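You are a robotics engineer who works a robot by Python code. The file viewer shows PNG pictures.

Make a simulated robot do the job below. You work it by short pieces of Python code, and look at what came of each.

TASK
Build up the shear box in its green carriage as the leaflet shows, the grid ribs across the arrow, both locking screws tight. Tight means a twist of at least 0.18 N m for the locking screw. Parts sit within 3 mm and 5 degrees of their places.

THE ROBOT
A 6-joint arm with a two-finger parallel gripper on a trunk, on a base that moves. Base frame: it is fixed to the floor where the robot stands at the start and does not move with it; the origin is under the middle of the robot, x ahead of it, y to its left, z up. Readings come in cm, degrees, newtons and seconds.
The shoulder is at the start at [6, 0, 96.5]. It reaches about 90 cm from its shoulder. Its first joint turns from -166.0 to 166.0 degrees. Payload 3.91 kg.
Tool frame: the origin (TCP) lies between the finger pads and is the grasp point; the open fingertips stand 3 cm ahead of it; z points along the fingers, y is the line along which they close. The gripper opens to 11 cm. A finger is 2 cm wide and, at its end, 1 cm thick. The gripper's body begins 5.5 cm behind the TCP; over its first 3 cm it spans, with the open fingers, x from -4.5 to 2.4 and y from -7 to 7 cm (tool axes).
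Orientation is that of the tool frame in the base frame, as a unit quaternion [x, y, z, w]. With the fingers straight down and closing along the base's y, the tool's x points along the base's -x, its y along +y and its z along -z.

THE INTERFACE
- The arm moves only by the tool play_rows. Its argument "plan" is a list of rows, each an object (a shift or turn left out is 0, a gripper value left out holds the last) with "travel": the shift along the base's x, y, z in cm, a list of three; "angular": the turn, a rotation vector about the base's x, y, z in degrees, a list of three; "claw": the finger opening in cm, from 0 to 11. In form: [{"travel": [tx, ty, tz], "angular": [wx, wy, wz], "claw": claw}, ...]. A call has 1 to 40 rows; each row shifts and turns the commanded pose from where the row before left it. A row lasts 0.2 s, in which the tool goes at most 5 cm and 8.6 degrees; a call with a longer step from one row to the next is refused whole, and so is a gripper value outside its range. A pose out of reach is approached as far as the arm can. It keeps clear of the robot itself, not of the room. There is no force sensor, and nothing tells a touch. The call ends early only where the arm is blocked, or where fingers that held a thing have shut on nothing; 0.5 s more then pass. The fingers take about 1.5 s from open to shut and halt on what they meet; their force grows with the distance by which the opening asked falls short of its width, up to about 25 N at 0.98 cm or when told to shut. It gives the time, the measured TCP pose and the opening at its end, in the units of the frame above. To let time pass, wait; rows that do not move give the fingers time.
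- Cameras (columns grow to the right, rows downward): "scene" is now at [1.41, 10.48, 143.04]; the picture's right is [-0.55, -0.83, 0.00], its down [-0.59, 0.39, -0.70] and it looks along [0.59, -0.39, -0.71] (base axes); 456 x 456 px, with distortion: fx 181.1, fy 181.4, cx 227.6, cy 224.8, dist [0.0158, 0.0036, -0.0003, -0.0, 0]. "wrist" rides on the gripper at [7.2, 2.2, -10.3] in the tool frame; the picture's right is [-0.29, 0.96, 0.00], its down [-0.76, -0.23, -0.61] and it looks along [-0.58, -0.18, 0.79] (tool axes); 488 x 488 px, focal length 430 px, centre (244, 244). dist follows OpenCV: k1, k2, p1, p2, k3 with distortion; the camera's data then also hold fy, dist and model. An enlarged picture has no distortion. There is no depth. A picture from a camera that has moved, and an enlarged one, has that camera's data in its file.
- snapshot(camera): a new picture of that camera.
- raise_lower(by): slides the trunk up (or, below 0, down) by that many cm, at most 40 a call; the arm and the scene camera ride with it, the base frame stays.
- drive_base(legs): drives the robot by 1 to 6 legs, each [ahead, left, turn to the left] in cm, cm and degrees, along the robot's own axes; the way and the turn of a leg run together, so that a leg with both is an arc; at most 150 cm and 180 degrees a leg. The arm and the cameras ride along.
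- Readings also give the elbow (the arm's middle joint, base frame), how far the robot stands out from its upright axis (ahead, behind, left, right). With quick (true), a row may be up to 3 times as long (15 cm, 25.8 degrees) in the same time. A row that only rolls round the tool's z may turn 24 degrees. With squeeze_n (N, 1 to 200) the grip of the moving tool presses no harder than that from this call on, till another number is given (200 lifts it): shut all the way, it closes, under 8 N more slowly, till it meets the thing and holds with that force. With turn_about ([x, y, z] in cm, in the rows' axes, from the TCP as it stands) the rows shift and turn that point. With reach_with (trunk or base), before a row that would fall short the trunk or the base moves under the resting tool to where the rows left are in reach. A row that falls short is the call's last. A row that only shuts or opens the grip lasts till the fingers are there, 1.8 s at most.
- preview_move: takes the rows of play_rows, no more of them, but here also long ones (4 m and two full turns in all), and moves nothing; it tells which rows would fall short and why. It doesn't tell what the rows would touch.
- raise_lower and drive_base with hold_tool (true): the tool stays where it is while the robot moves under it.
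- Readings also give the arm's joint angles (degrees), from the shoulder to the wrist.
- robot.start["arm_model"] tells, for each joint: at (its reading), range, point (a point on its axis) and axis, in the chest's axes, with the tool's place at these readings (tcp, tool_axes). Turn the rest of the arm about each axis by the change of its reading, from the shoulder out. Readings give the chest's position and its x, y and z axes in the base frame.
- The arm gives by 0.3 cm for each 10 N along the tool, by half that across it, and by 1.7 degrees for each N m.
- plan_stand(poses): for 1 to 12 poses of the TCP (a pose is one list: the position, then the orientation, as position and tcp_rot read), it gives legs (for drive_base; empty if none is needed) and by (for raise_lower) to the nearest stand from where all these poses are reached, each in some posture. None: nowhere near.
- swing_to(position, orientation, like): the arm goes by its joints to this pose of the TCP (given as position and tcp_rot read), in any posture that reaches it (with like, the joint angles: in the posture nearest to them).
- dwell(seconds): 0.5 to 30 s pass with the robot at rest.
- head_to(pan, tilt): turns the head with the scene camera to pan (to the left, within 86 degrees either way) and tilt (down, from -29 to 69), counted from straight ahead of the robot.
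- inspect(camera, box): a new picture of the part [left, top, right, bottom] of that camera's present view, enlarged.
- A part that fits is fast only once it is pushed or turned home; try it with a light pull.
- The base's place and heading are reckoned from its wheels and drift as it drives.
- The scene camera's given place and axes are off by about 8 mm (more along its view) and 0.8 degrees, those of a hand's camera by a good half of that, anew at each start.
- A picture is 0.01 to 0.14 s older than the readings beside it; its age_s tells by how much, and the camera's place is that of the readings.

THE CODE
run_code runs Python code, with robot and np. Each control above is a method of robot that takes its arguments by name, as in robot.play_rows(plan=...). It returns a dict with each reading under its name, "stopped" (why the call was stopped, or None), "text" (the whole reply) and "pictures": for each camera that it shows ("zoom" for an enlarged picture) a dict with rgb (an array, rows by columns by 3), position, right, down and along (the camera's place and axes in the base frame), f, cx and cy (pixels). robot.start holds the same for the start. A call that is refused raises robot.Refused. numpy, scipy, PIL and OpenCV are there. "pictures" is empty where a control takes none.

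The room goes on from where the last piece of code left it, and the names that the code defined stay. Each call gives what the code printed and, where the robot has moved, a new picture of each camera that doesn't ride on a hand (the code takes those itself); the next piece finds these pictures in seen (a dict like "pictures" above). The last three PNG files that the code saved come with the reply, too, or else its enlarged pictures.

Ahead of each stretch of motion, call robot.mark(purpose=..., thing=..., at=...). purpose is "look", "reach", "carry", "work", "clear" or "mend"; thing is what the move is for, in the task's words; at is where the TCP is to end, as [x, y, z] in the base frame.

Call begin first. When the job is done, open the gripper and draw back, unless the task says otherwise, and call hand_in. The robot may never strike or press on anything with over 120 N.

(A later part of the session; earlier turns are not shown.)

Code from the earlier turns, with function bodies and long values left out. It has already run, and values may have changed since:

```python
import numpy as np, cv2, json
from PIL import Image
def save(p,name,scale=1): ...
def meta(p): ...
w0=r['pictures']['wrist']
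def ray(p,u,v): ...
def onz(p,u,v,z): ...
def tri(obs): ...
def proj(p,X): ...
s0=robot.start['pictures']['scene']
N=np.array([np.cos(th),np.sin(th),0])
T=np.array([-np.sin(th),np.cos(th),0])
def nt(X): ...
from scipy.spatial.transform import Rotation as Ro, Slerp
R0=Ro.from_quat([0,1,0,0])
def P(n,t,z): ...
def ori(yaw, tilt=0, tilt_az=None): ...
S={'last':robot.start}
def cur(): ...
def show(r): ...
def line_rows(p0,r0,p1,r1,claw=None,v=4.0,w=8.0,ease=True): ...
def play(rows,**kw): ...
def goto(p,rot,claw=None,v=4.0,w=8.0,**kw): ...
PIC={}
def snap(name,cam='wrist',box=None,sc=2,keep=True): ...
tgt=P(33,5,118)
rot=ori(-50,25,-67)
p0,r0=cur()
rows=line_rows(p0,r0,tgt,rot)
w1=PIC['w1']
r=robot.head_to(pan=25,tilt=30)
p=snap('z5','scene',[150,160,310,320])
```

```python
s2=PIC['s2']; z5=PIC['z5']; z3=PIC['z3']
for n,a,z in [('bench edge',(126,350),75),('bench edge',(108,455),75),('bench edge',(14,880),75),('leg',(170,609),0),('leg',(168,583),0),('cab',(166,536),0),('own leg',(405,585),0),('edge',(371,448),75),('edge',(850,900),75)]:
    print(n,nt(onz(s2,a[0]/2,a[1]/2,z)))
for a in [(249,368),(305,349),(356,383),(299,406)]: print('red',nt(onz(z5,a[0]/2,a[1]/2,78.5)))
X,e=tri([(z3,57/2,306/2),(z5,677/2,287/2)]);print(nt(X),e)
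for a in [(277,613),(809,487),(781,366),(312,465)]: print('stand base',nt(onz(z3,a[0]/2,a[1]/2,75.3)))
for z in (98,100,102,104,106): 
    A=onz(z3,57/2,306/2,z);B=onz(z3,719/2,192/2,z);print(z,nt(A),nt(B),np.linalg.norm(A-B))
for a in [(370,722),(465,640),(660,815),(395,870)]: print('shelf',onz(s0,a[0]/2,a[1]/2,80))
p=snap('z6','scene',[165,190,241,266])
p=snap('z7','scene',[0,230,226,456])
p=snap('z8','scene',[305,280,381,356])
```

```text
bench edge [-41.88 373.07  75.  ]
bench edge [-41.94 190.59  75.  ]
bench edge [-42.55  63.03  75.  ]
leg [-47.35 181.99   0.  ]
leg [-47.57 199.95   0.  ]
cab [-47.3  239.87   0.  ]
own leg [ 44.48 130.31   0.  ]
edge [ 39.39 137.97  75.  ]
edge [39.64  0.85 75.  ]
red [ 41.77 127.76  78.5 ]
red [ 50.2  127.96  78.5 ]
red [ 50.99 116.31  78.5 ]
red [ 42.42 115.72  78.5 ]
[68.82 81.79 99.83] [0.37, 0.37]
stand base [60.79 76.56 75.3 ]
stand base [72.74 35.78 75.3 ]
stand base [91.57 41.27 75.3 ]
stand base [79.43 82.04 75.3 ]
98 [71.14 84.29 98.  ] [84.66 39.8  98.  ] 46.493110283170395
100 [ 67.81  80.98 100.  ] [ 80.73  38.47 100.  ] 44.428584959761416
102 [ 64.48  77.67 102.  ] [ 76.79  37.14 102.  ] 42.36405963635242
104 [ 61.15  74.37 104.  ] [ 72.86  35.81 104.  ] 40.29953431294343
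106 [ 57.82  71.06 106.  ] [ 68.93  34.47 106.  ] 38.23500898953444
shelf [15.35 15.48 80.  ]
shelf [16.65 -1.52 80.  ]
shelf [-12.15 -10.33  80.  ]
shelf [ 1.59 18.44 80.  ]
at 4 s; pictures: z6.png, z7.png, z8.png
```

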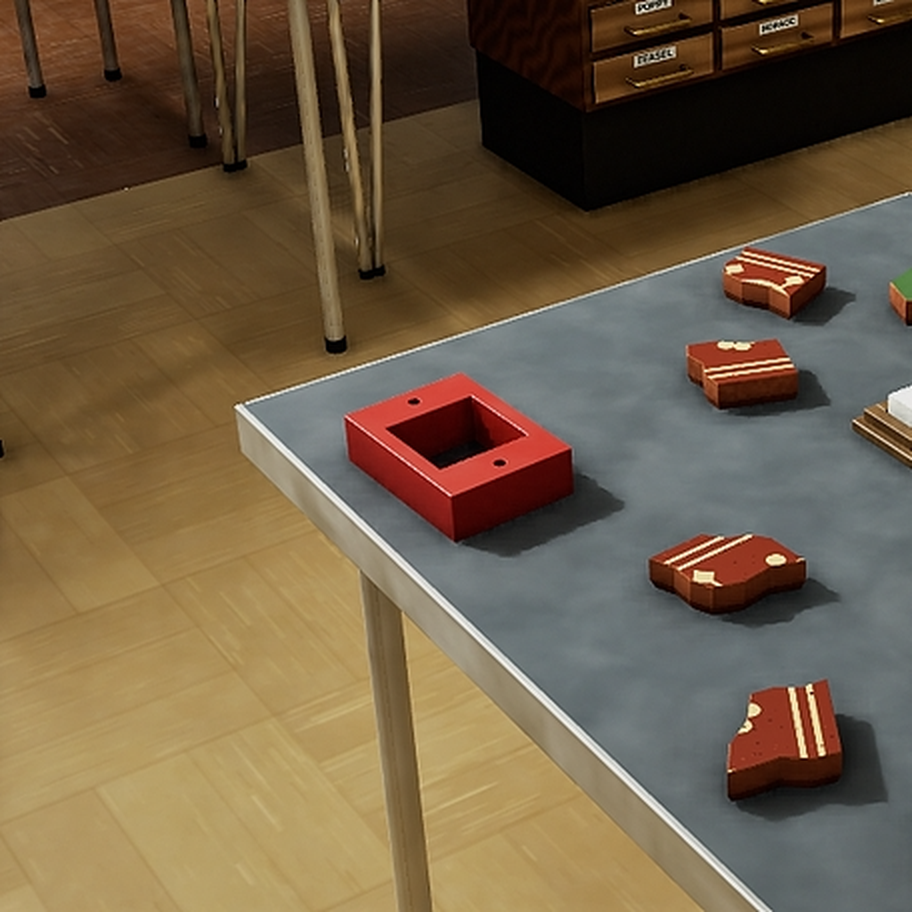

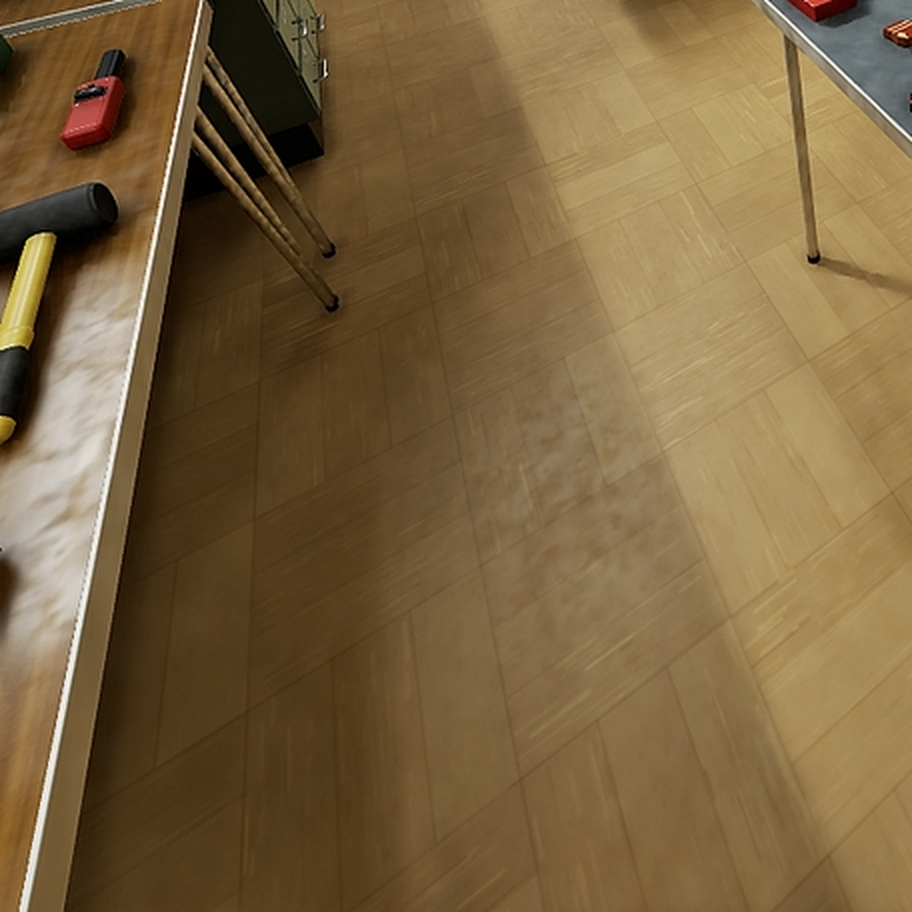

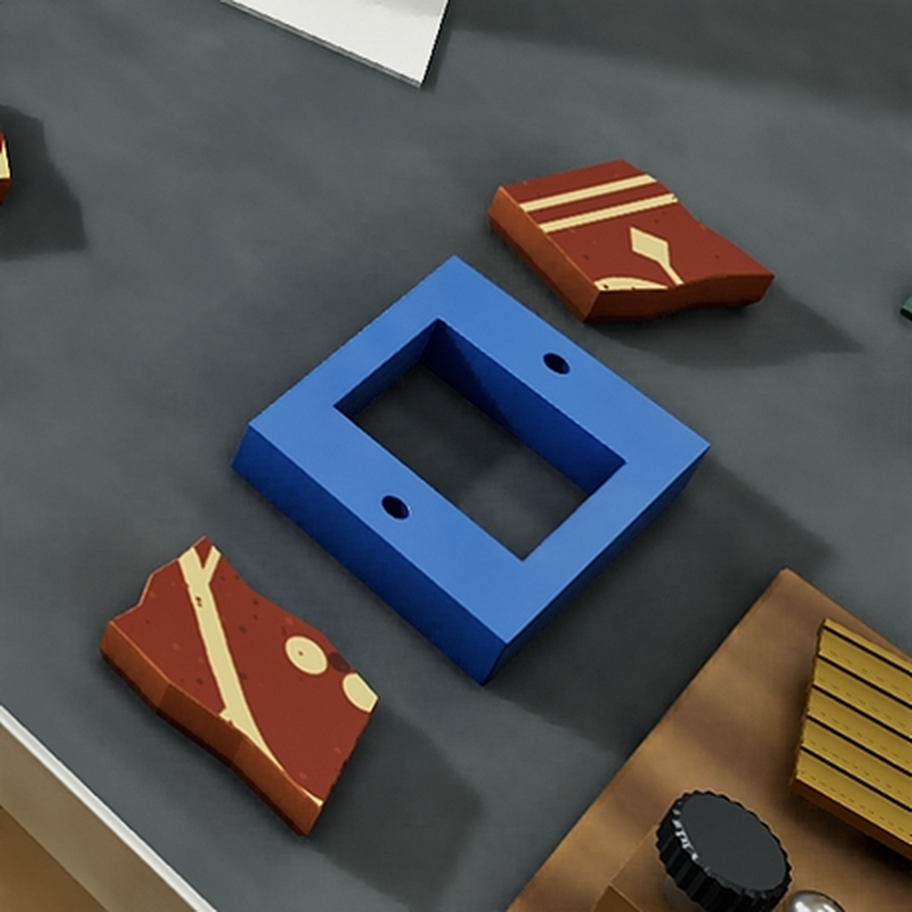

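```python
d=P(12,66,0); print(d)
robot.mark(purpose='reach',thing='leaflet and red box half',at=[float(x) for x in cur()[0]+d+[0,0,15]])
r=robot.drive_base(legs=[[float(d[0]),float(d[1]),0]]); S['last']=r; show(r)
r=robot.raise_lower(by=15); S['last']=r; show(r)
p=snap('s3','scene')
```

```text
[42.4  51.98  0.  ]
{'t': 7.7, 'stopped': None, 'position': [74.66, 41.04, 117.93], 'tcp_rot': [0.412, 0.885, -0.145, 0.161], 'width': 10.98, 'joint angles': [9.7, -13.1, 0.0, 89.2, -20.9, 89.7, 37.8], 'robot x, y, heading': [43.9, 52.74, 0.3], 'chest position': [43.36, 52.71, 96.57]}
{'t': 10.1, 'stopped': None, 'position': [74.7, 41.13, 132.97], 'tcp_rot': [0.411, 0.885, -0.145, 0.162], 'width': 10.98, 'joint angles': [9.7, -13.1, 0.0, 89.2, -20.9, 89.6, 37.8], 'robot x, y, heading': [43.89, 52.73, 0.3], 'chest position': [43.49, 52.8, 111.46]}
at 10 s; pictures: scene, s3.png
```

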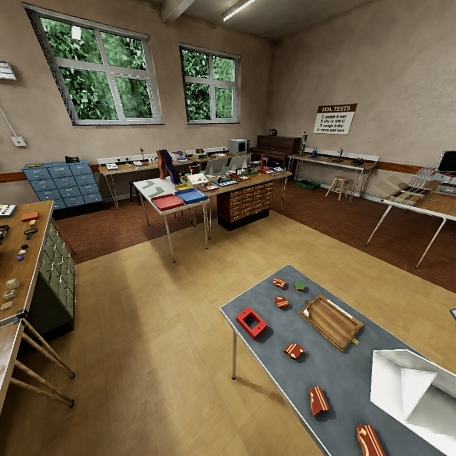

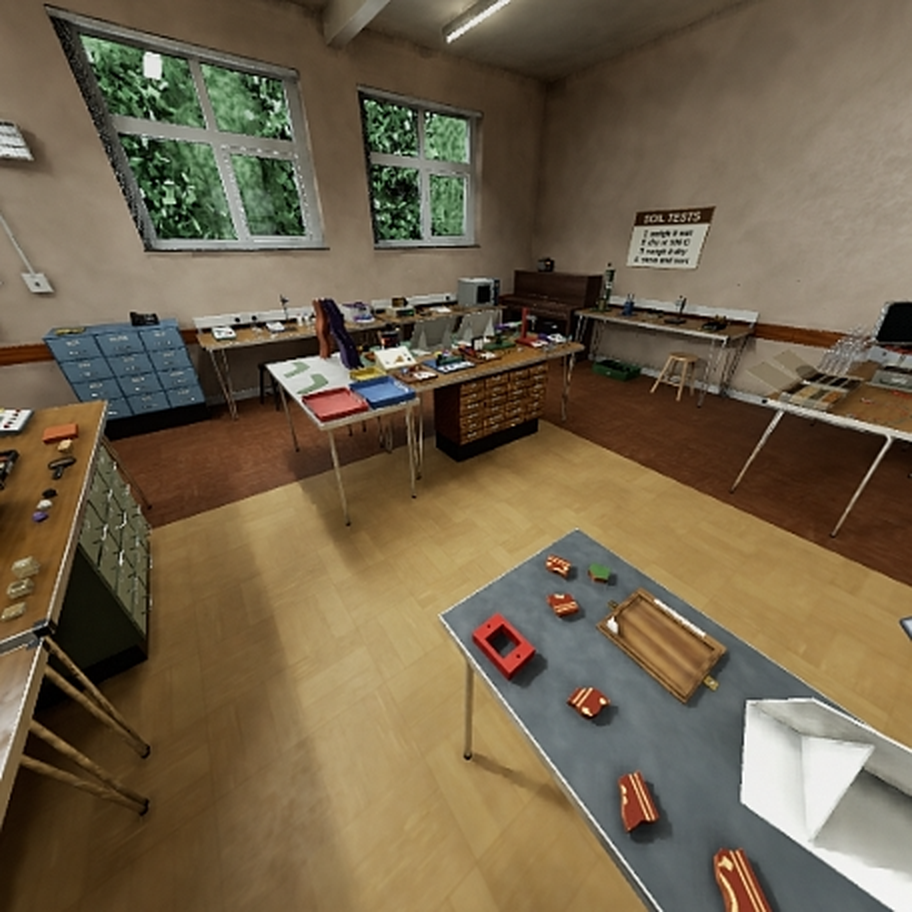

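```python
w0=dict(w0); w0['tcp']=np.array(robot.start['position']); w0['q']=np.array(robot.start['tcp_rot']); PIC['w0']=w0
CAMP=np.array([7.2,2.2,-10.3]); CAMR=R0.inv().apply(np.array([w0['right'],w0['down'],w0['along']]))
def camat(p,rot):
    A=rot.apply(CAMR); return {'position':p+rot.apply(CAMP),'right':A[0],'down':A[1],'along':A[2],'f':430,'cx':244,'cy':244}
s3=PIC['s3']
print('stand corner',nt(onz(s3,741/2,800/2,75.3)),nt(onz(s3,747/2,701/2,75.3)))
print('top corner',[nt(tri([(z3,57/2,306/2),(s3,809/2,699/2)])[0])])
print('table corner',nt(tri([(PIC['z6'],236/2,406/2),(s3,440/2,614/2)])[0]))
LF=[P(66,79,101),P(78,38,101),P(91.6,41,75.3),P(79.4,82,75.3)]
for (n,t,z,tilt) in [(82,61,119,5),(83,62,119,7),(85,62,115,7)]:
    tgt=P(n,t,z); rot=ori(-175.4,tilt,-12.4); c=camat(tgt,rot)
    print(nt(c['position']),[proj(c,X).round() for X in LF])
    p0,r0=cur(); print(robot.preview_move(plan=line_rows(p0,r0,tgt,rot))['text'])
```

```text
stand corner [61.23 77.39 75.3 ] [80.11 82.8  75.3 ]
top corner [array([ 65.32,  78.63, 101.34])]
table corner [ 38.51 137.5   75.62]
[ 88.33  62.88 129.92] [array([-36., 227.]), array([513., 229.]), array([442.,   4.]), array([57.,  4.])]
every row is in reach
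[ 88.96  63.77 130.14] [array([-22., 250.]), array([516., 252.]), array([442.,  31.]), array([68., 32.])]
every row is in reach
[ 90.96  63.77 126.14] [array([-51., 300.]), array([530., 303.]), array([447.,  54.]), array([54., 54.])]
every row is in reach
at 10 s; pictures: scene
```

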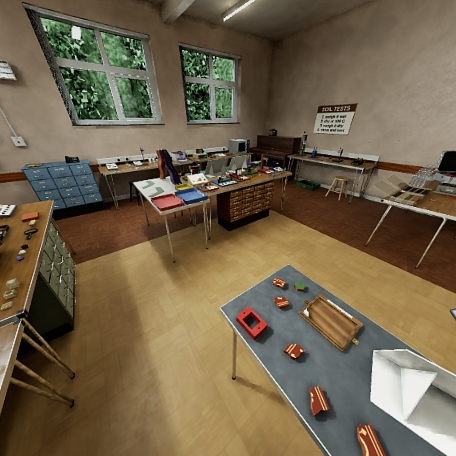

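```python
ok=None
for (n,t,z,tilt) in [(82,60,124,7),(82,60,122,6),(82,60,119,5)]:
    tgt=P(n,t,z); rot=ori(-175.4,tilt,-12.4); c=camat(tgt,rot)
    p0,r0=cur(); rows=line_rows(p0,r0,tgt,rot); tx=robot.preview_move(plan=rows)['text']
    print(nt(c['position']),[proj(c,X).round() for X in LF],tx)
    if tx.startswith('every row'): ok=rows;break
robot.mark(purpose='look',thing='leaflet',at=[float(x) for x in tgt])
play(ok)
p=snap('L1',keep=False)
Image.fromarray(p['rgb'][::-1,::-1]).resize((1200,1200),Image.LANCZOS).save('L1.png')
```

```text
[ 87.96  61.77 135.14] [array([-16., 205.]), array([472., 207.]), array([415.,  14.]), array([67., 14.])] would fall short: row 17 (row 17: joint 3 at its end (1 is at the shoulder); short by 1.4 cm and 4.0 degrees; no clear posture reaches the last pose from here; it does with the base 10.0 cm ahead and 0.0 to the left; it does with the tool turned by [2.0, -30.0, 1.0] degrees about the base axes; with reach_with the robot looks for a place from which the rows are in reach)
[ 88.15  61.82 133.03] [array([-29., 211.]), array([483., 213.]), array([423.,   7.]), array([59.,  7.])] would fall short: row 17 (row 17: joint 3 at its end (1 is at the shoulder); short by 0.4 cm and 1.0 degrees; no clear posture reaches the last pose from here; it does with the base 10.0 cm ahead and 0.0 to the left; it does with the tool turned by [2.0, -30.0, 1.0] degrees about the base axes; with reach_with the robot looks for a place from which the rows are in reach)
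[ 88.33  61.88 129.92] [array([-50., 224.]), array([502., 226.]), array([434.,   1.]), array([47.,  1.])] every row is in reach
{'t': 14.7, 'stopped': None, 'position': [100.96, 12.94, 118.91], 'tcp_rot': [0.998, 0.039, 0.042, 0.009], 'width': 10.98, 'joint angles': [38.6, 61.4, 0.0, 9.9, 2.4, 104.2, 137.7], 'robot x, y, heading': [43.89, 52.73, 0.3], 'chest position': [43.59, 52.6, 111.62]}
at 15 s; pictures: scene, L1.png
```

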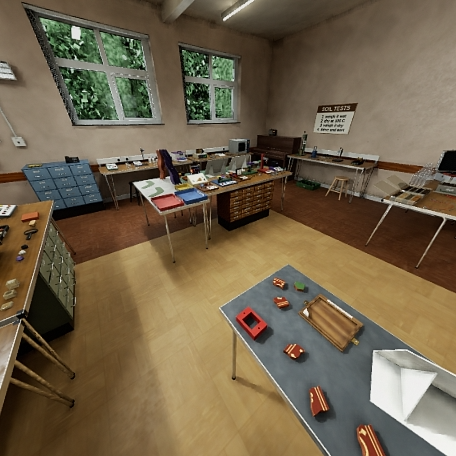

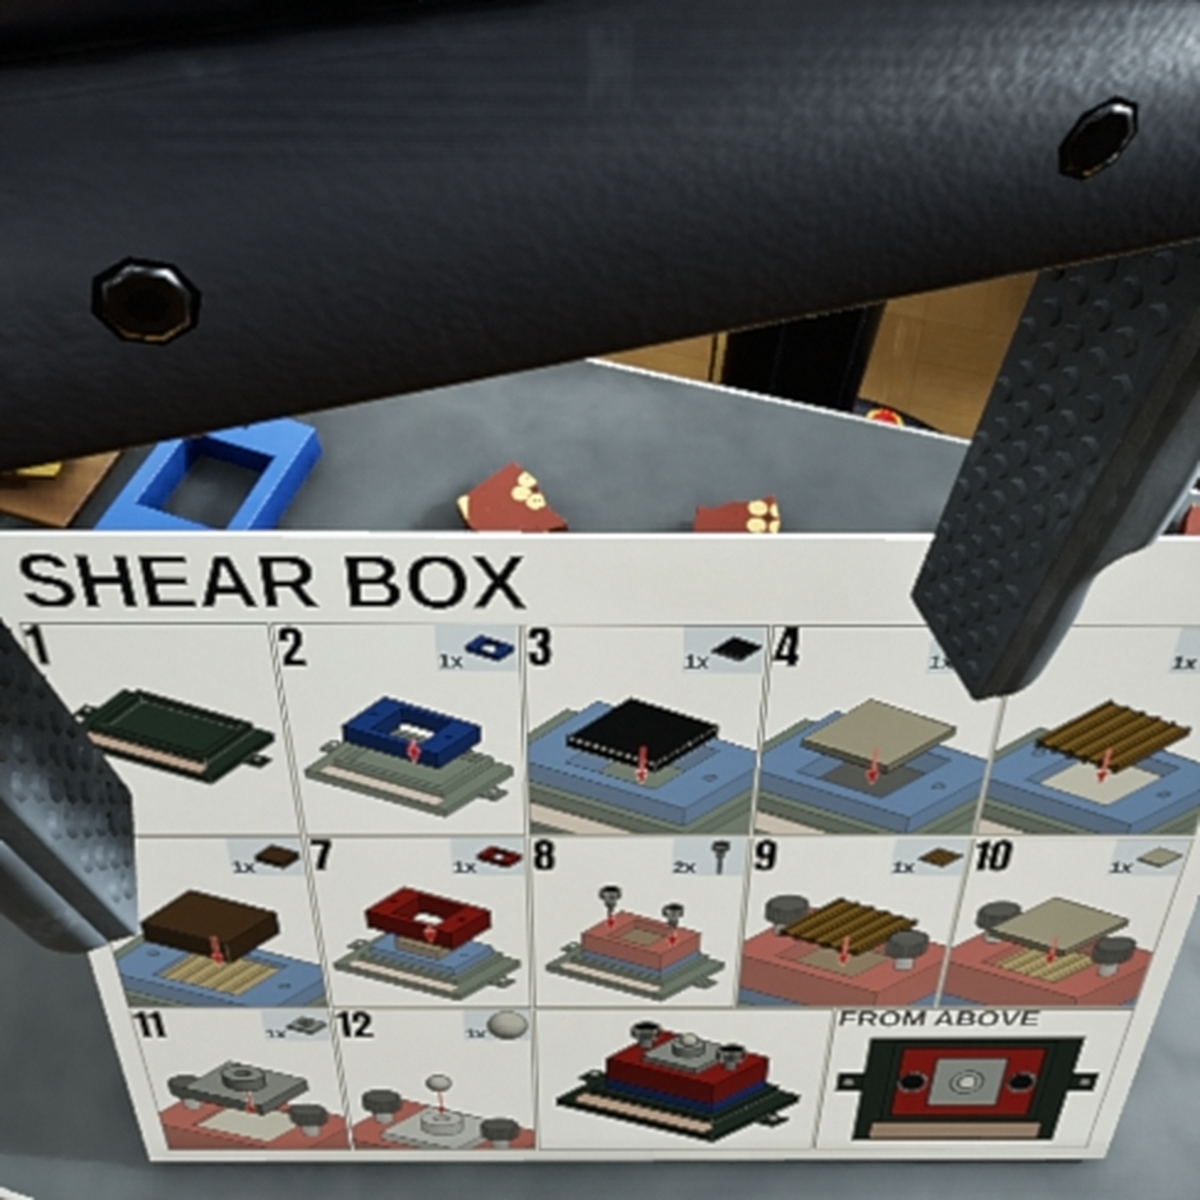

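```python
L1=PIC['L1']
def L(u,v): return (488-u*488/1200,488-v*488/1200)
pan={2:[(272,625),(525,625),(528,835),(306,835)],3:[(525,625),(768,626),(750,835),(528,835)],4:[(768,626),(1012,627),(977,835),(750,835)],5:[(1012,627),(1256,628),(1203,835),(977,835)],
6:[(84,837),(306,837),(333,1008),(130,1008)],7:[(306,837),(528,837),(532,1008),(333,1008)],8:[(528,837),(750,837),(735,1008),(532,1008)],9:[(750,837),(977,837),(937,1008),(735,1008)],10:[(977,837),(1203,837),(1137,1008),(937,1008)],
11:[(130,1008),(333,1008),(353,1150),(165,1150)],12:[(333,1008),(532,1008),(535,1150),(353,1150)],13:[(532,1008),(835,1008),(815,1150),(535,1150)]}
tiles={}
for k,q in pan.items():
    q=np.array([L(*a) for a in q]); c=q.mean(0); h=max(np.ptp(q[:,0]),np.ptp(q[:,1]))/2+4
    l=np.clip(c[0]-h,0,488-2*h);t=np.clip(c[1]-h,0,488-2*h)
    z=snap('tmp',box=[l,t,l+2*h,t+2*h],keep=False)
    src=np.array([proj(z,np.add(*ray(L1,*a))) for a in q],np.float32)
    H=cv2.getPerspectiveTransform(src,np.float32([[0,0],[600,0],[600,620],[0,620]]))
    tiles[k]=cv2.warpPerspective(z['rgb'],H,(600,620),flags=cv2.INTER_CUBIC)
for n,ks in [('a',[2,3,4,5]),('b',[6,7,8,9]),('c',[10,11,12,13])]:
    Image.fromarray(np.vstack([np.hstack([tiles[k] for k in ks[:2]]),np.hstack([tiles[k] for k in ks[2:]])])).save(n+'.png')
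```

```text
at 15 s; pictures: a.png, b.png, c.png
```

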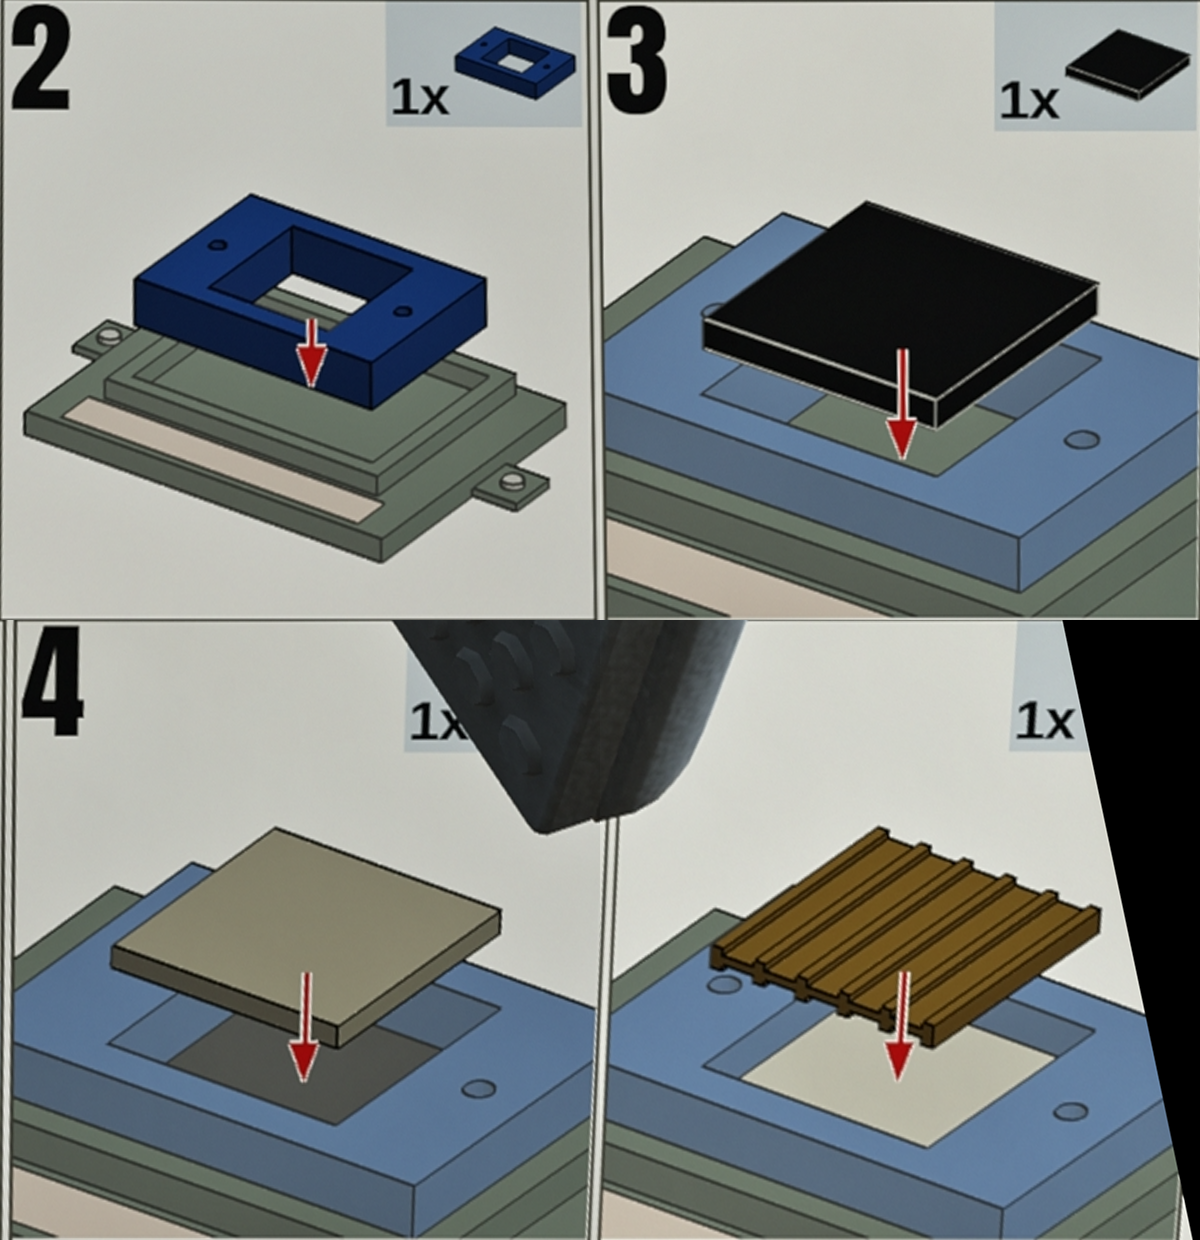

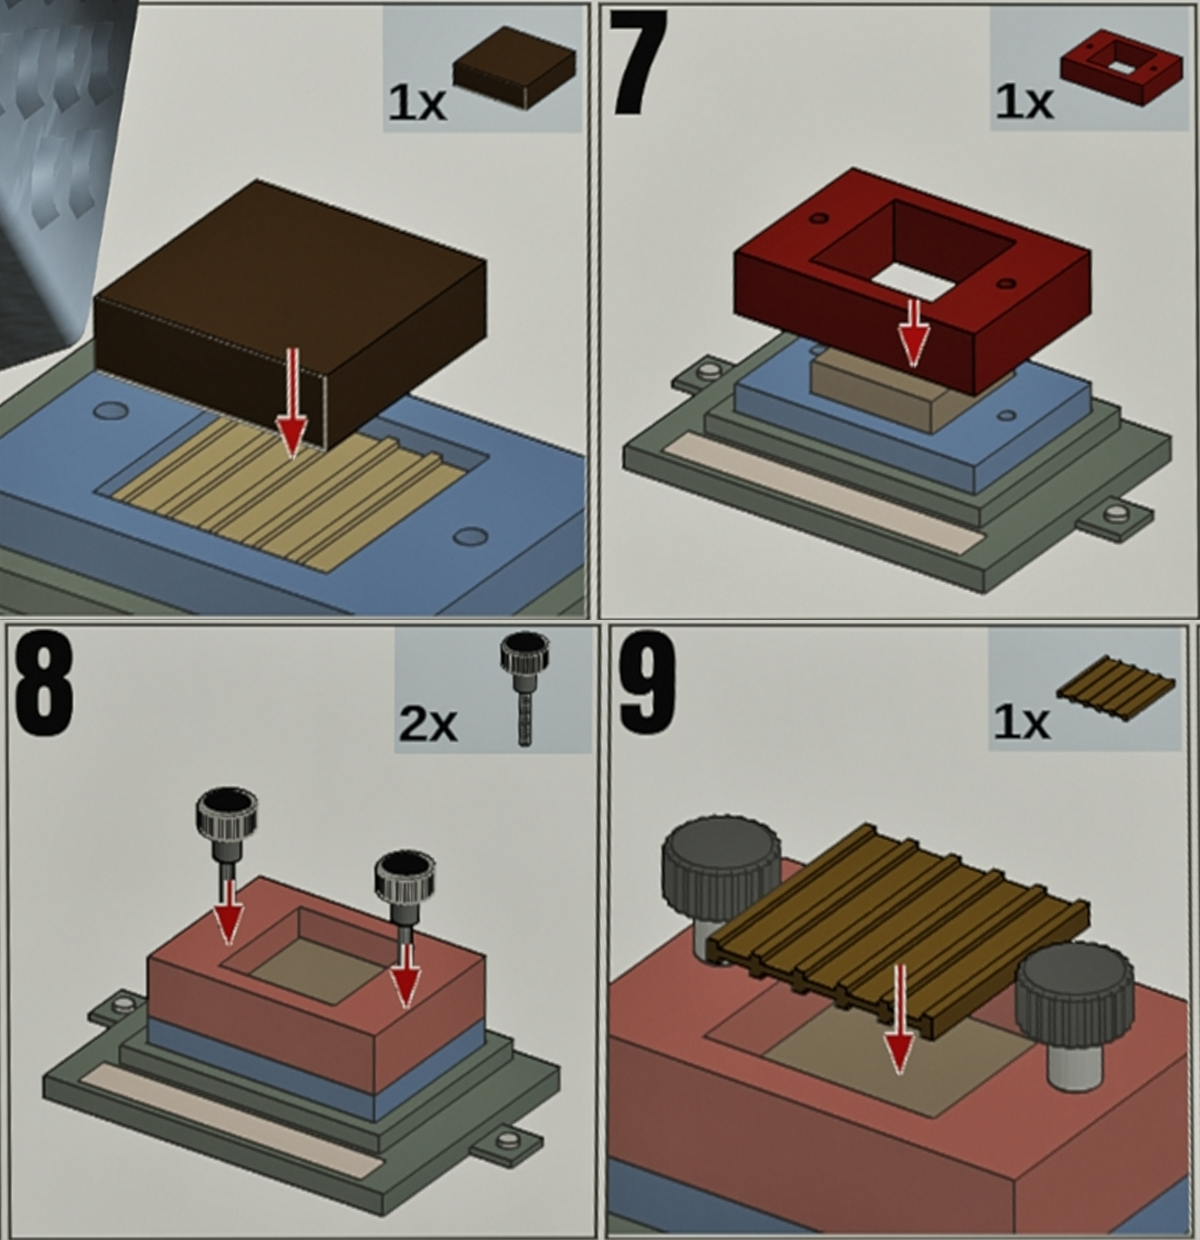

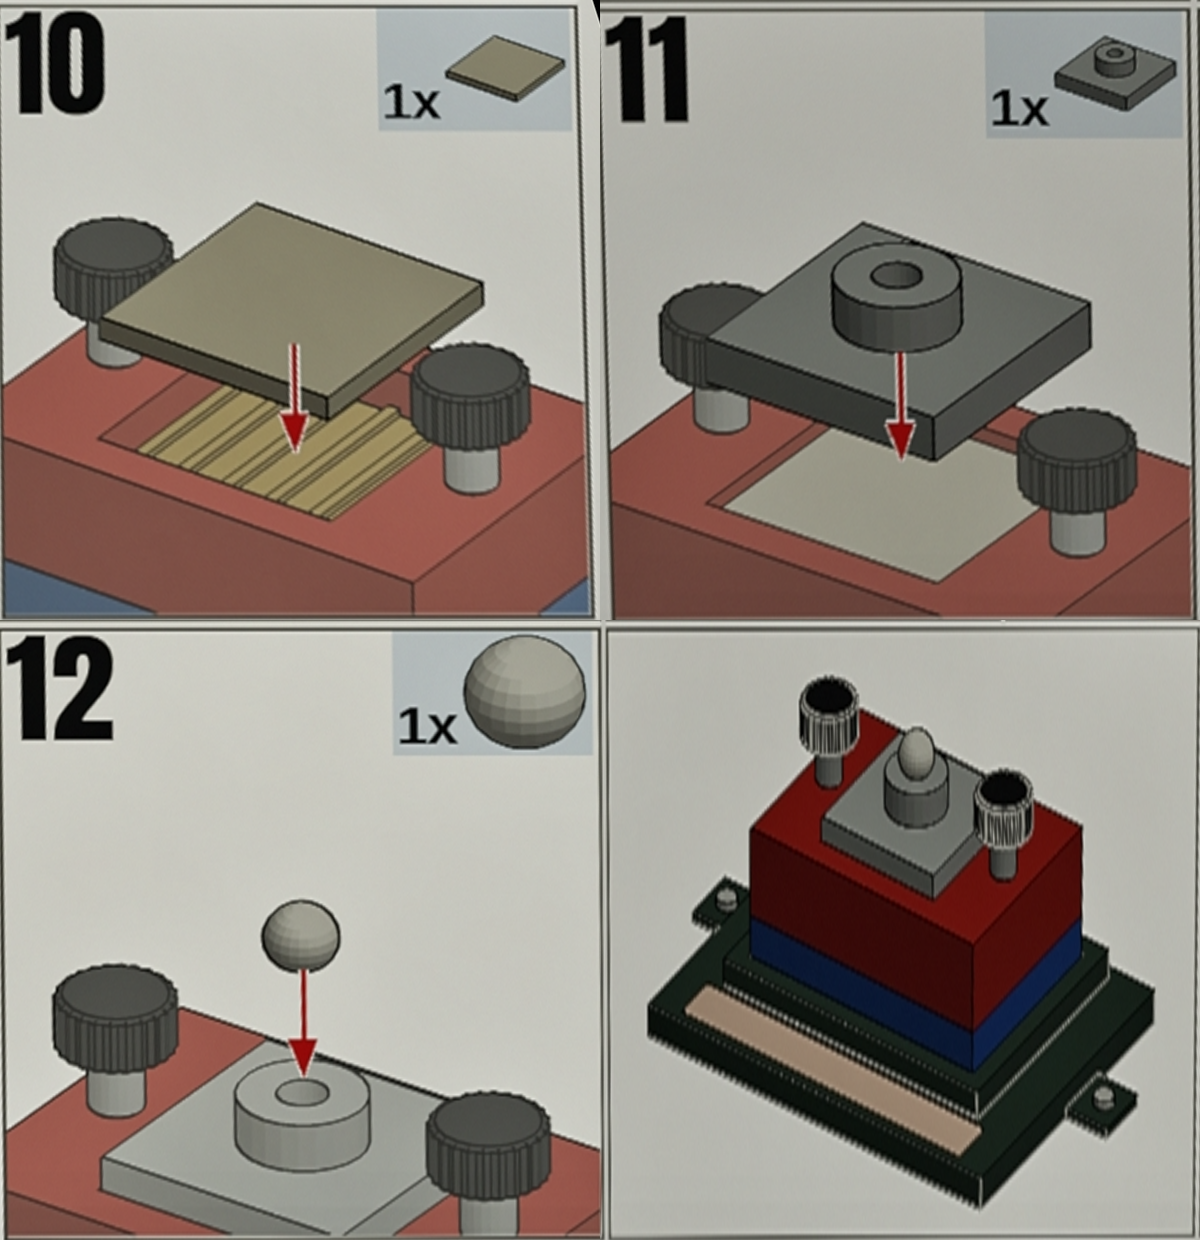

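```python
import time
def mosaic(name,k=3,rows=(0,488),cols=(0,488),out=True):
    base=snap(name,keep=False); W=488*k
    acc=np.zeros((W,W,3),np.float32); wt=np.zeros((W,W),np.float32)
    s=int(np.ceil(488/k))+2
    def starts(a,b):
        n=max(1,int(np.ceil((b-a-2)/(s-2)))); return [int(round(x)) for x in np.linspace(min(a,488-s),max(b-s,min(a,488-s)),n)]
    for t in starts(*rows):
        for l in starts(*cols):
            z=robot.inspect(camera='wrist',box=[l,t,l+s,t+s])['pictures']['zoom']
            a=430*k/z['f']
            # continuous coords (pixel centre = index+0.5)
            M=np.array([[a,0,244*k+a*(0.5-z['cx'])-0.5],[0,a,244*k+a*(0.5-z['cy'])-0.5]])
            acc+=cv2.warpAffine(z['rgb'].astype(np.float32),M,(W,W),flags=cv2.INTER_LINEAR)
            wt+=cv2.warpAffine(np.ones(z['rgb'].shape[:2],np.float32),M,(W,W),flags=cv2.INTER_LINEAR)
    lo=cv2.resize(base['rgb'],(W,W),interpolation=cv2.INTER_CUBIC)
    im=np.where(wt[...,None]>0.3,acc/np.maximum(wt,1e-3)[...,None],lo).clip(0,255).astype(np.uint8)
    p=dict(base); p.update(rgb=im,f=430.*k,cx=244.*k,cy=244.*k,k=k,lo=base['rgb']); PIC[name]=p
    if out: Image.fromarray(im[:int(400*k)]).save(name+'.png')
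    S['z']=(z,l,t,s)
    return p
t0=time.time(); p=mosaic('L2'); print(time.time()-t0, meta(S['z'][0]),S['z'][1:],meta(PIC['L1']))
g=cv2.cvtColor(cv2.resize(p['rgb'],(488,488),interpolation=cv2.INTER_AREA),cv2.COLOR_RGB2GRAY).astype(np.float32)
print(cv2.phaseCorrelate(g,cv2.cvtColor(p['lo'],cv2.COLOR_RGB2GRAY).astype(np.float32)))
print(robot.snapshot(camera='wrist')['text'])
```

```text
6.384921550750732 {'position': array([107.4 ,  11.37, 129.82]), 'right': array([-0.21, -0.98, -0.  ]), 'down': array([-0.82,  0.18,  0.54]), 'along': array([-0.52,  0.12, -0.84]), 'f': 1271.9, 'cx': -233.6, 'cy': -233.6, 'age_s': 0.04} (323, 323, 165) {'position': array([107.4 ,  11.37, 129.82]), 'right': array([-0.21, -0.98, -0.  ]), 'down': array([-0.82,  0.18,  0.54]), 'along': array([-0.52,  0.12, -0.84]), 'f': 430.0, 'cx': 244.0, 'cy': 244.0, 'age_s': 0.04, 'cam': 'wrist', 'tcp': array([100.96,  12.94, 118.91]), 'q': array([1.  , 0.04, 0.04, 0.01]), 'width': 10.98}
((0.0328259998460112, 0.027430154517844585), 0.9775719702148438)
taken
at 15 s; pictures: L2.png
```

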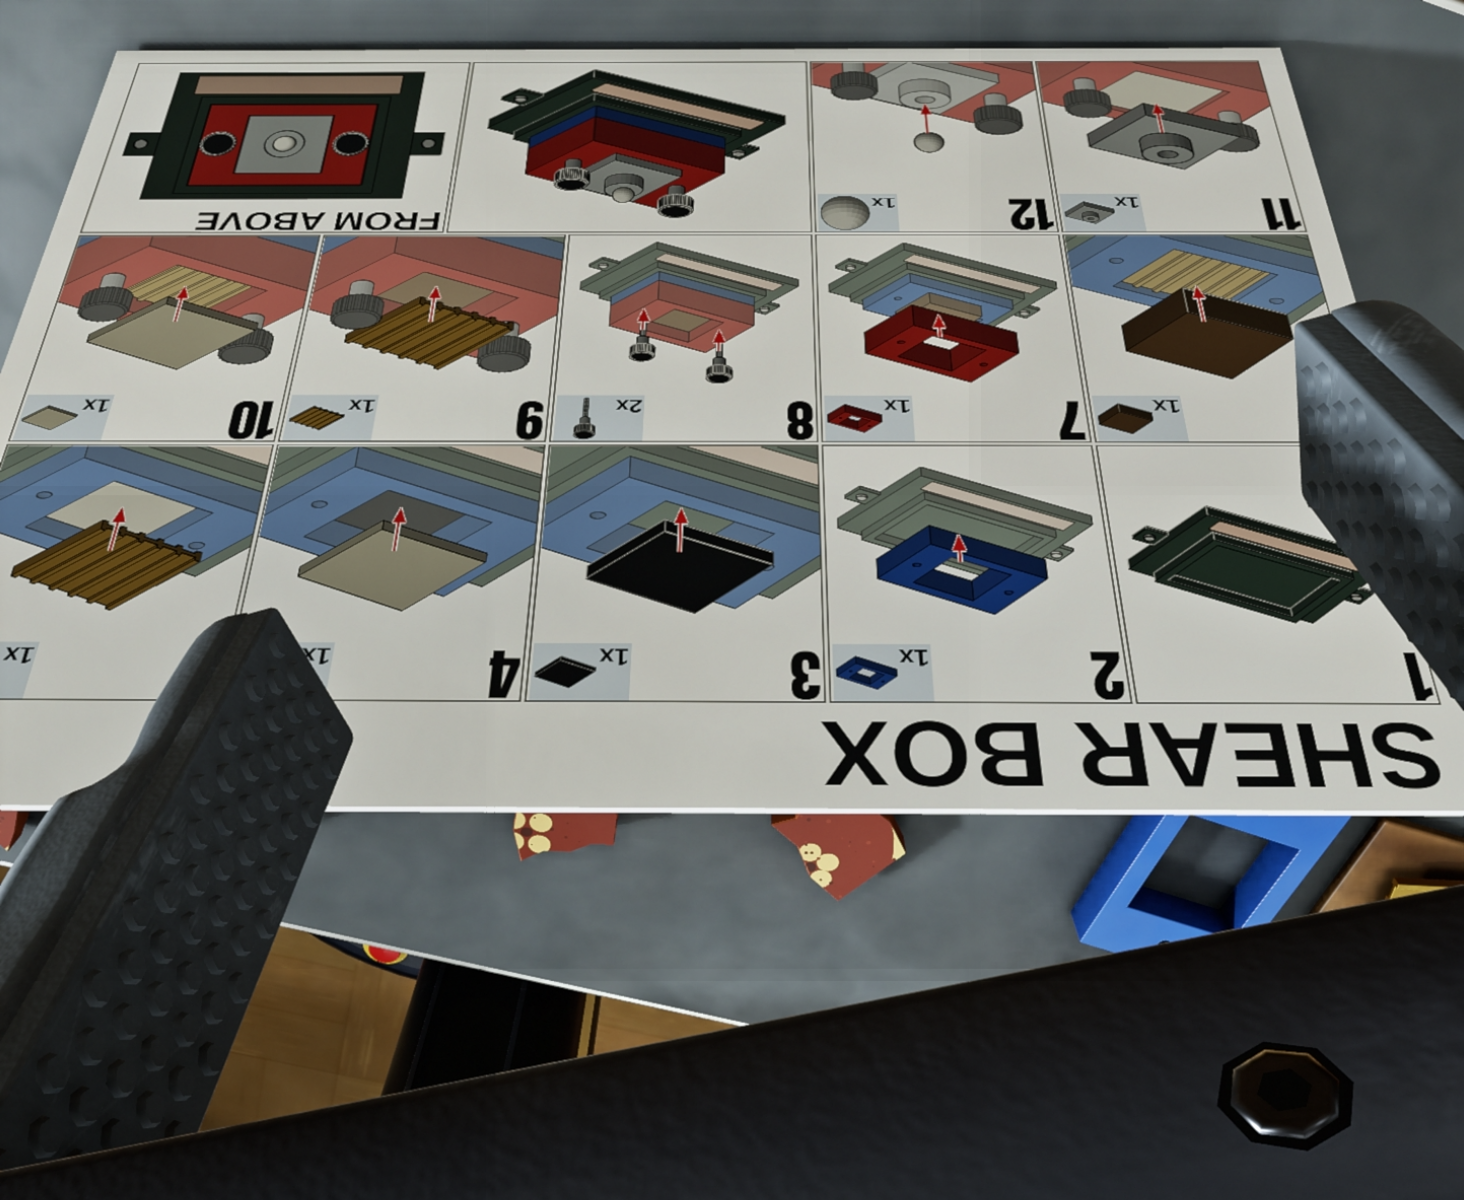

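```python
tgt=P(50,24,104); rot=ori(-29)
p0,r0=cur(); rows=line_rows(p0,r0,tgt,rot); tx=robot.preview_move(plan=rows)['text']; print(tx,(rot*r0.inv()).as_rotvec(degrees=True))
assert tx.startswith('every')
robot.mark(purpose='reach',thing='blue lower half',at=[float(x) for x in tgt])
r=play(rows)
b=r['robot x, y, heading']; bn=nt(np.array([b[0],b[1],0])); print(bn)
r=robot.drive_base(legs=[[0,0,-28.9-b[2]],[float(11.5-bn[0]),float(15-bn[1]),0]],hold_tool=True); S['last']=r; show(r)
b=r['robot x, y, heading']; print(nt(np.array([b[0],b[1],0])))
```

```text
every row is in reach [ -5.88   2.94 146.41]
{'t': 19.7, 'stopped': None, 'position': [55.16, -3.16, 104.18], 'tcp_rot': [0.249, 0.968, 0.003, -0.002], 'width': 10.98, 'joint angles': [84.1, 48.4, 0.0, 59.5, -0.1, 72.4, -55.1], 'robot x, y, heading': [43.89, 52.73, 0.3], 'chest position': [43.39, 52.66, 111.57]}
[12.94 67.37  0.  ]
{'t': 35.0, 'stopped': None, 'position': [54.96, -3.44, 104.21], 'tcp_rot': [0.25, 0.968, 0.003, 0.0], 'width': 10.98, 'joint angles': [-15.6, 18.8, 0.0, 107.2, 0.5, 53.9, 14.8], 'robot x, y, heading': [15.72, 7.5, -29.5], 'chest position': [16.38, 7.67, 111.52]}
[10.14 14.16  0.  ]
at 35 s; pictures: scene
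```

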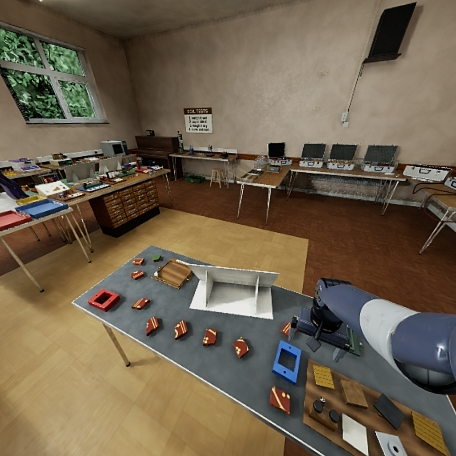

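```python
robot.mark(purpose='look',thing='shear box parts',at=[float(x) for x in cur()[0]])
r=robot.head_to(pan=-10,tilt=56); S['last']=r; show(r)
s4=snap('s4','scene',keep=False)
c=proj(s4,P(52,2,77)); print(c)
z=snap('z9','scene',[c[0]-42,c[1]-42,c[0]+42,c[1]+42])
p=mosaic('A1')
```

```text
{'t': 36.4, 'stopped': None, 'position': [54.94, -3.43, 104.21], 'tcp_rot': [0.25, 0.968, 0.004, 0.0], 'width': 10.98, 'joint angles': [-15.6, 18.8, 0.0, 107.2, 0.5, 53.9, 14.8], 'robot x, y, heading': [15.73, 7.51, -29.5], 'chest position': [16.38, 7.68, 111.52]}
[265.12 241.06]
at 36 s; pictures: scene, z9.png, A1.png
```

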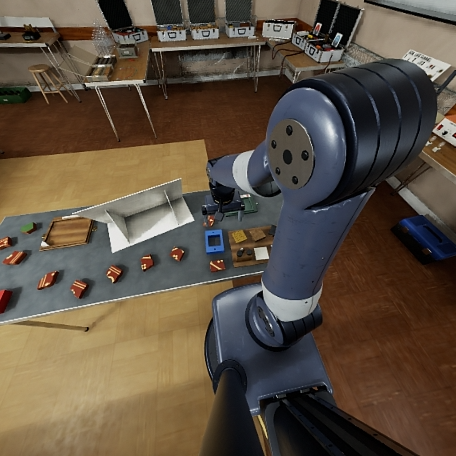

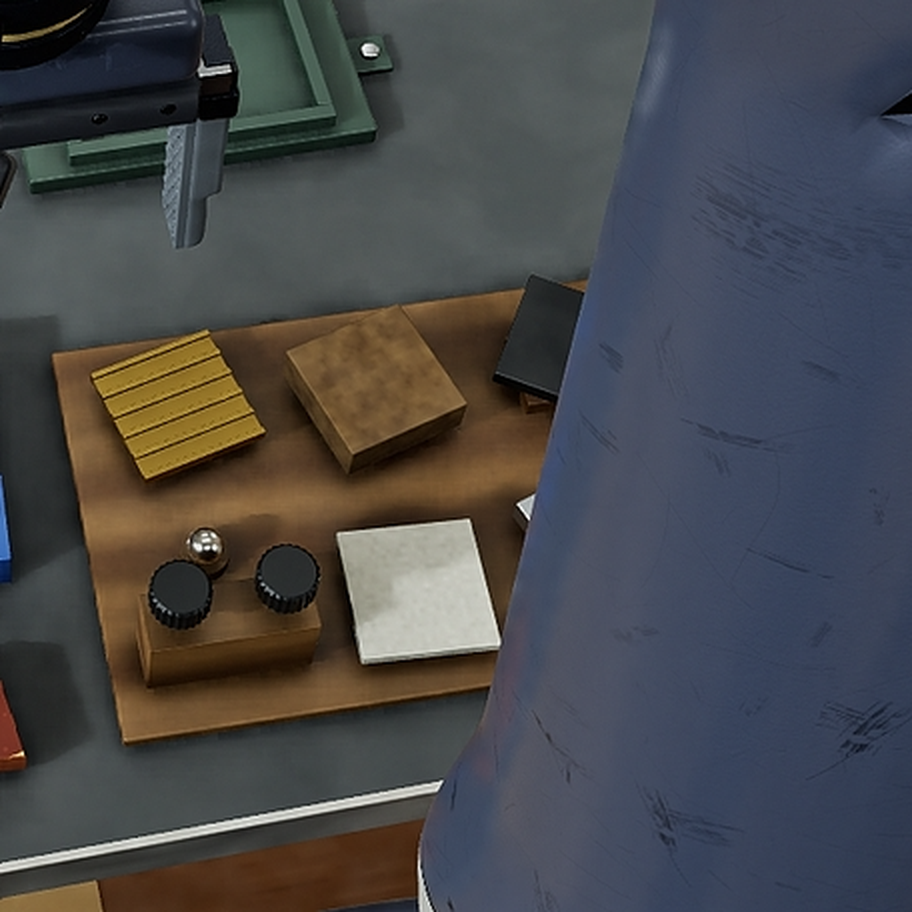

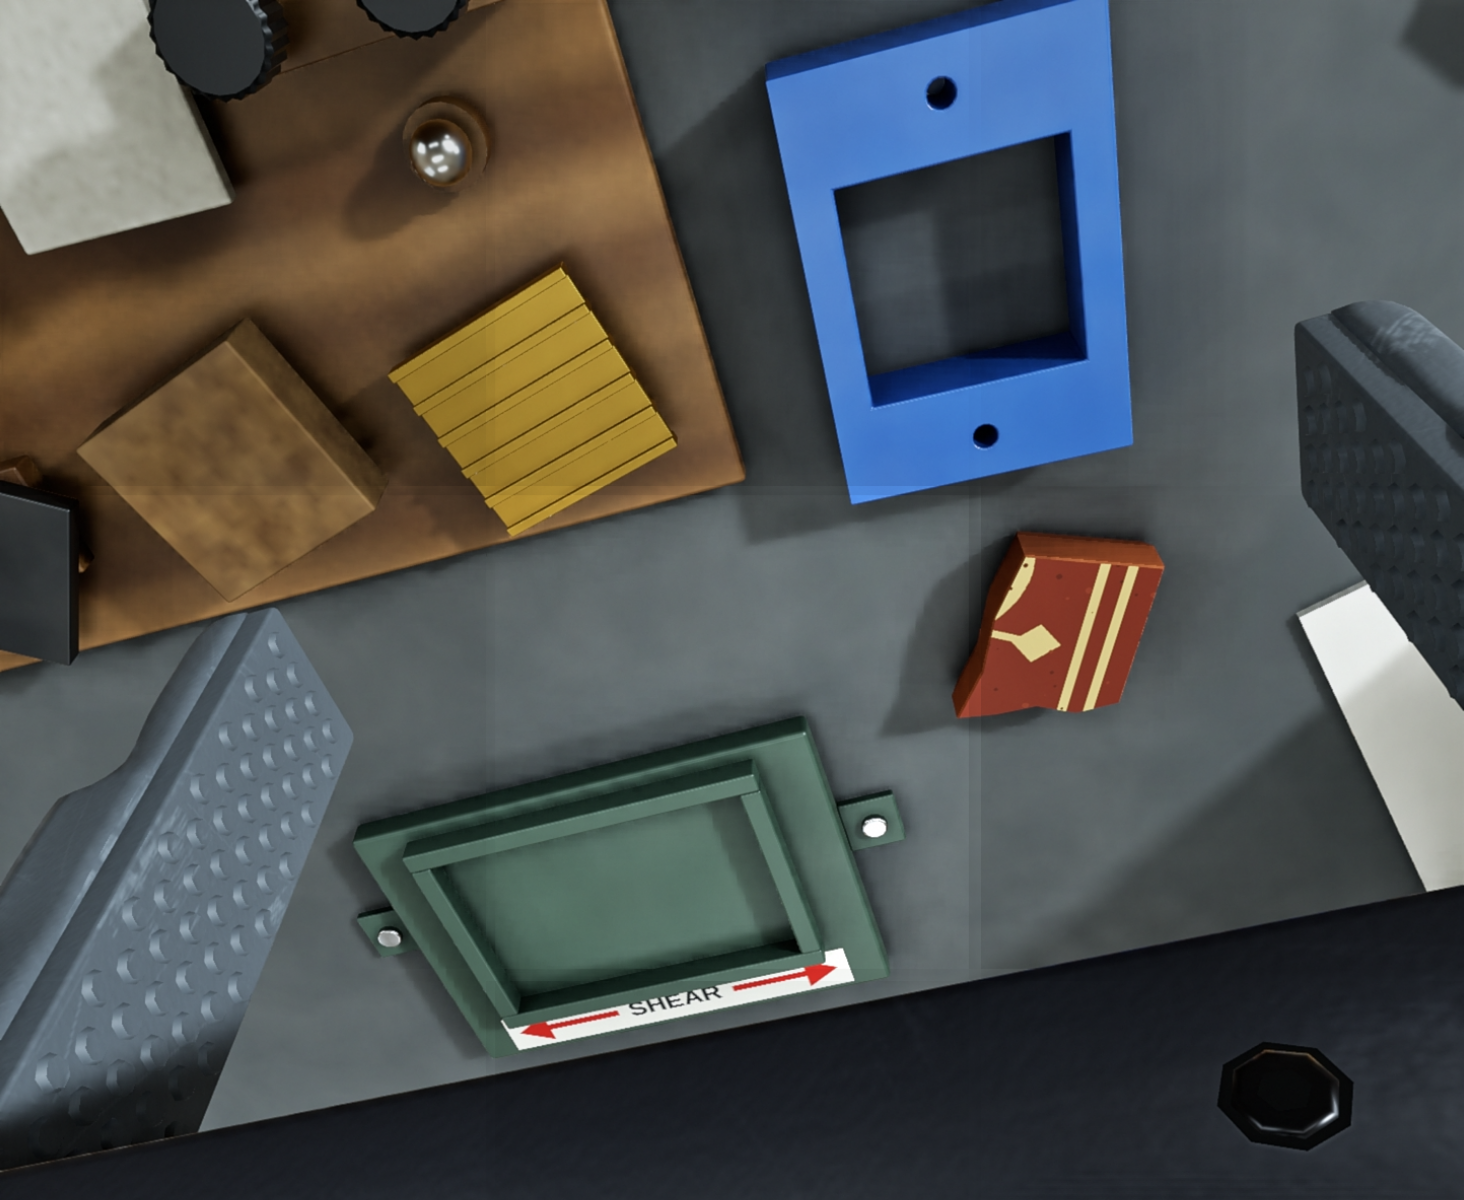

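```python
robot.mark(purpose='reach',thing='blue lower half',at=[float(x) for x in cur()[0]-[0,0,14]])
r=robot.raise_lower(by=-14); S['last']=r; show(r)
p=mosaic('A2')
A1=PIC['A1']
for a in [(833,189),(1072,130),(1087,358),(872,407),(766,82),(852,504),(1133,444)]: print(nt(onz(A1,*a,77.6)))
```

```text
{'t': 38.7, 'stopped': None, 'position': [55.09, -3.35, 90.19], 'tcp_rot': [0.25, 0.968, 0.003, 0.001], 'width': 10.98, 'joint angles': [-15.6, 18.8, 0.0, 107.0, 0.5, 54.1, 14.8], 'robot x, y, heading': [15.73, 7.51, -29.5], 'chest position': [16.34, 7.62, 97.44]}
[52.5  25.88 77.6 ]
[52.91 32.33 77.6 ]
[59.3  31.89 77.6 ]
[58.93 25.47 77.6 ]
[49.42 24.86 77.6 ]
[61.91 24.13 77.6 ]
[62.46 32.89 77.6 ]
at 39 s; pictures: scene, A2.png
```

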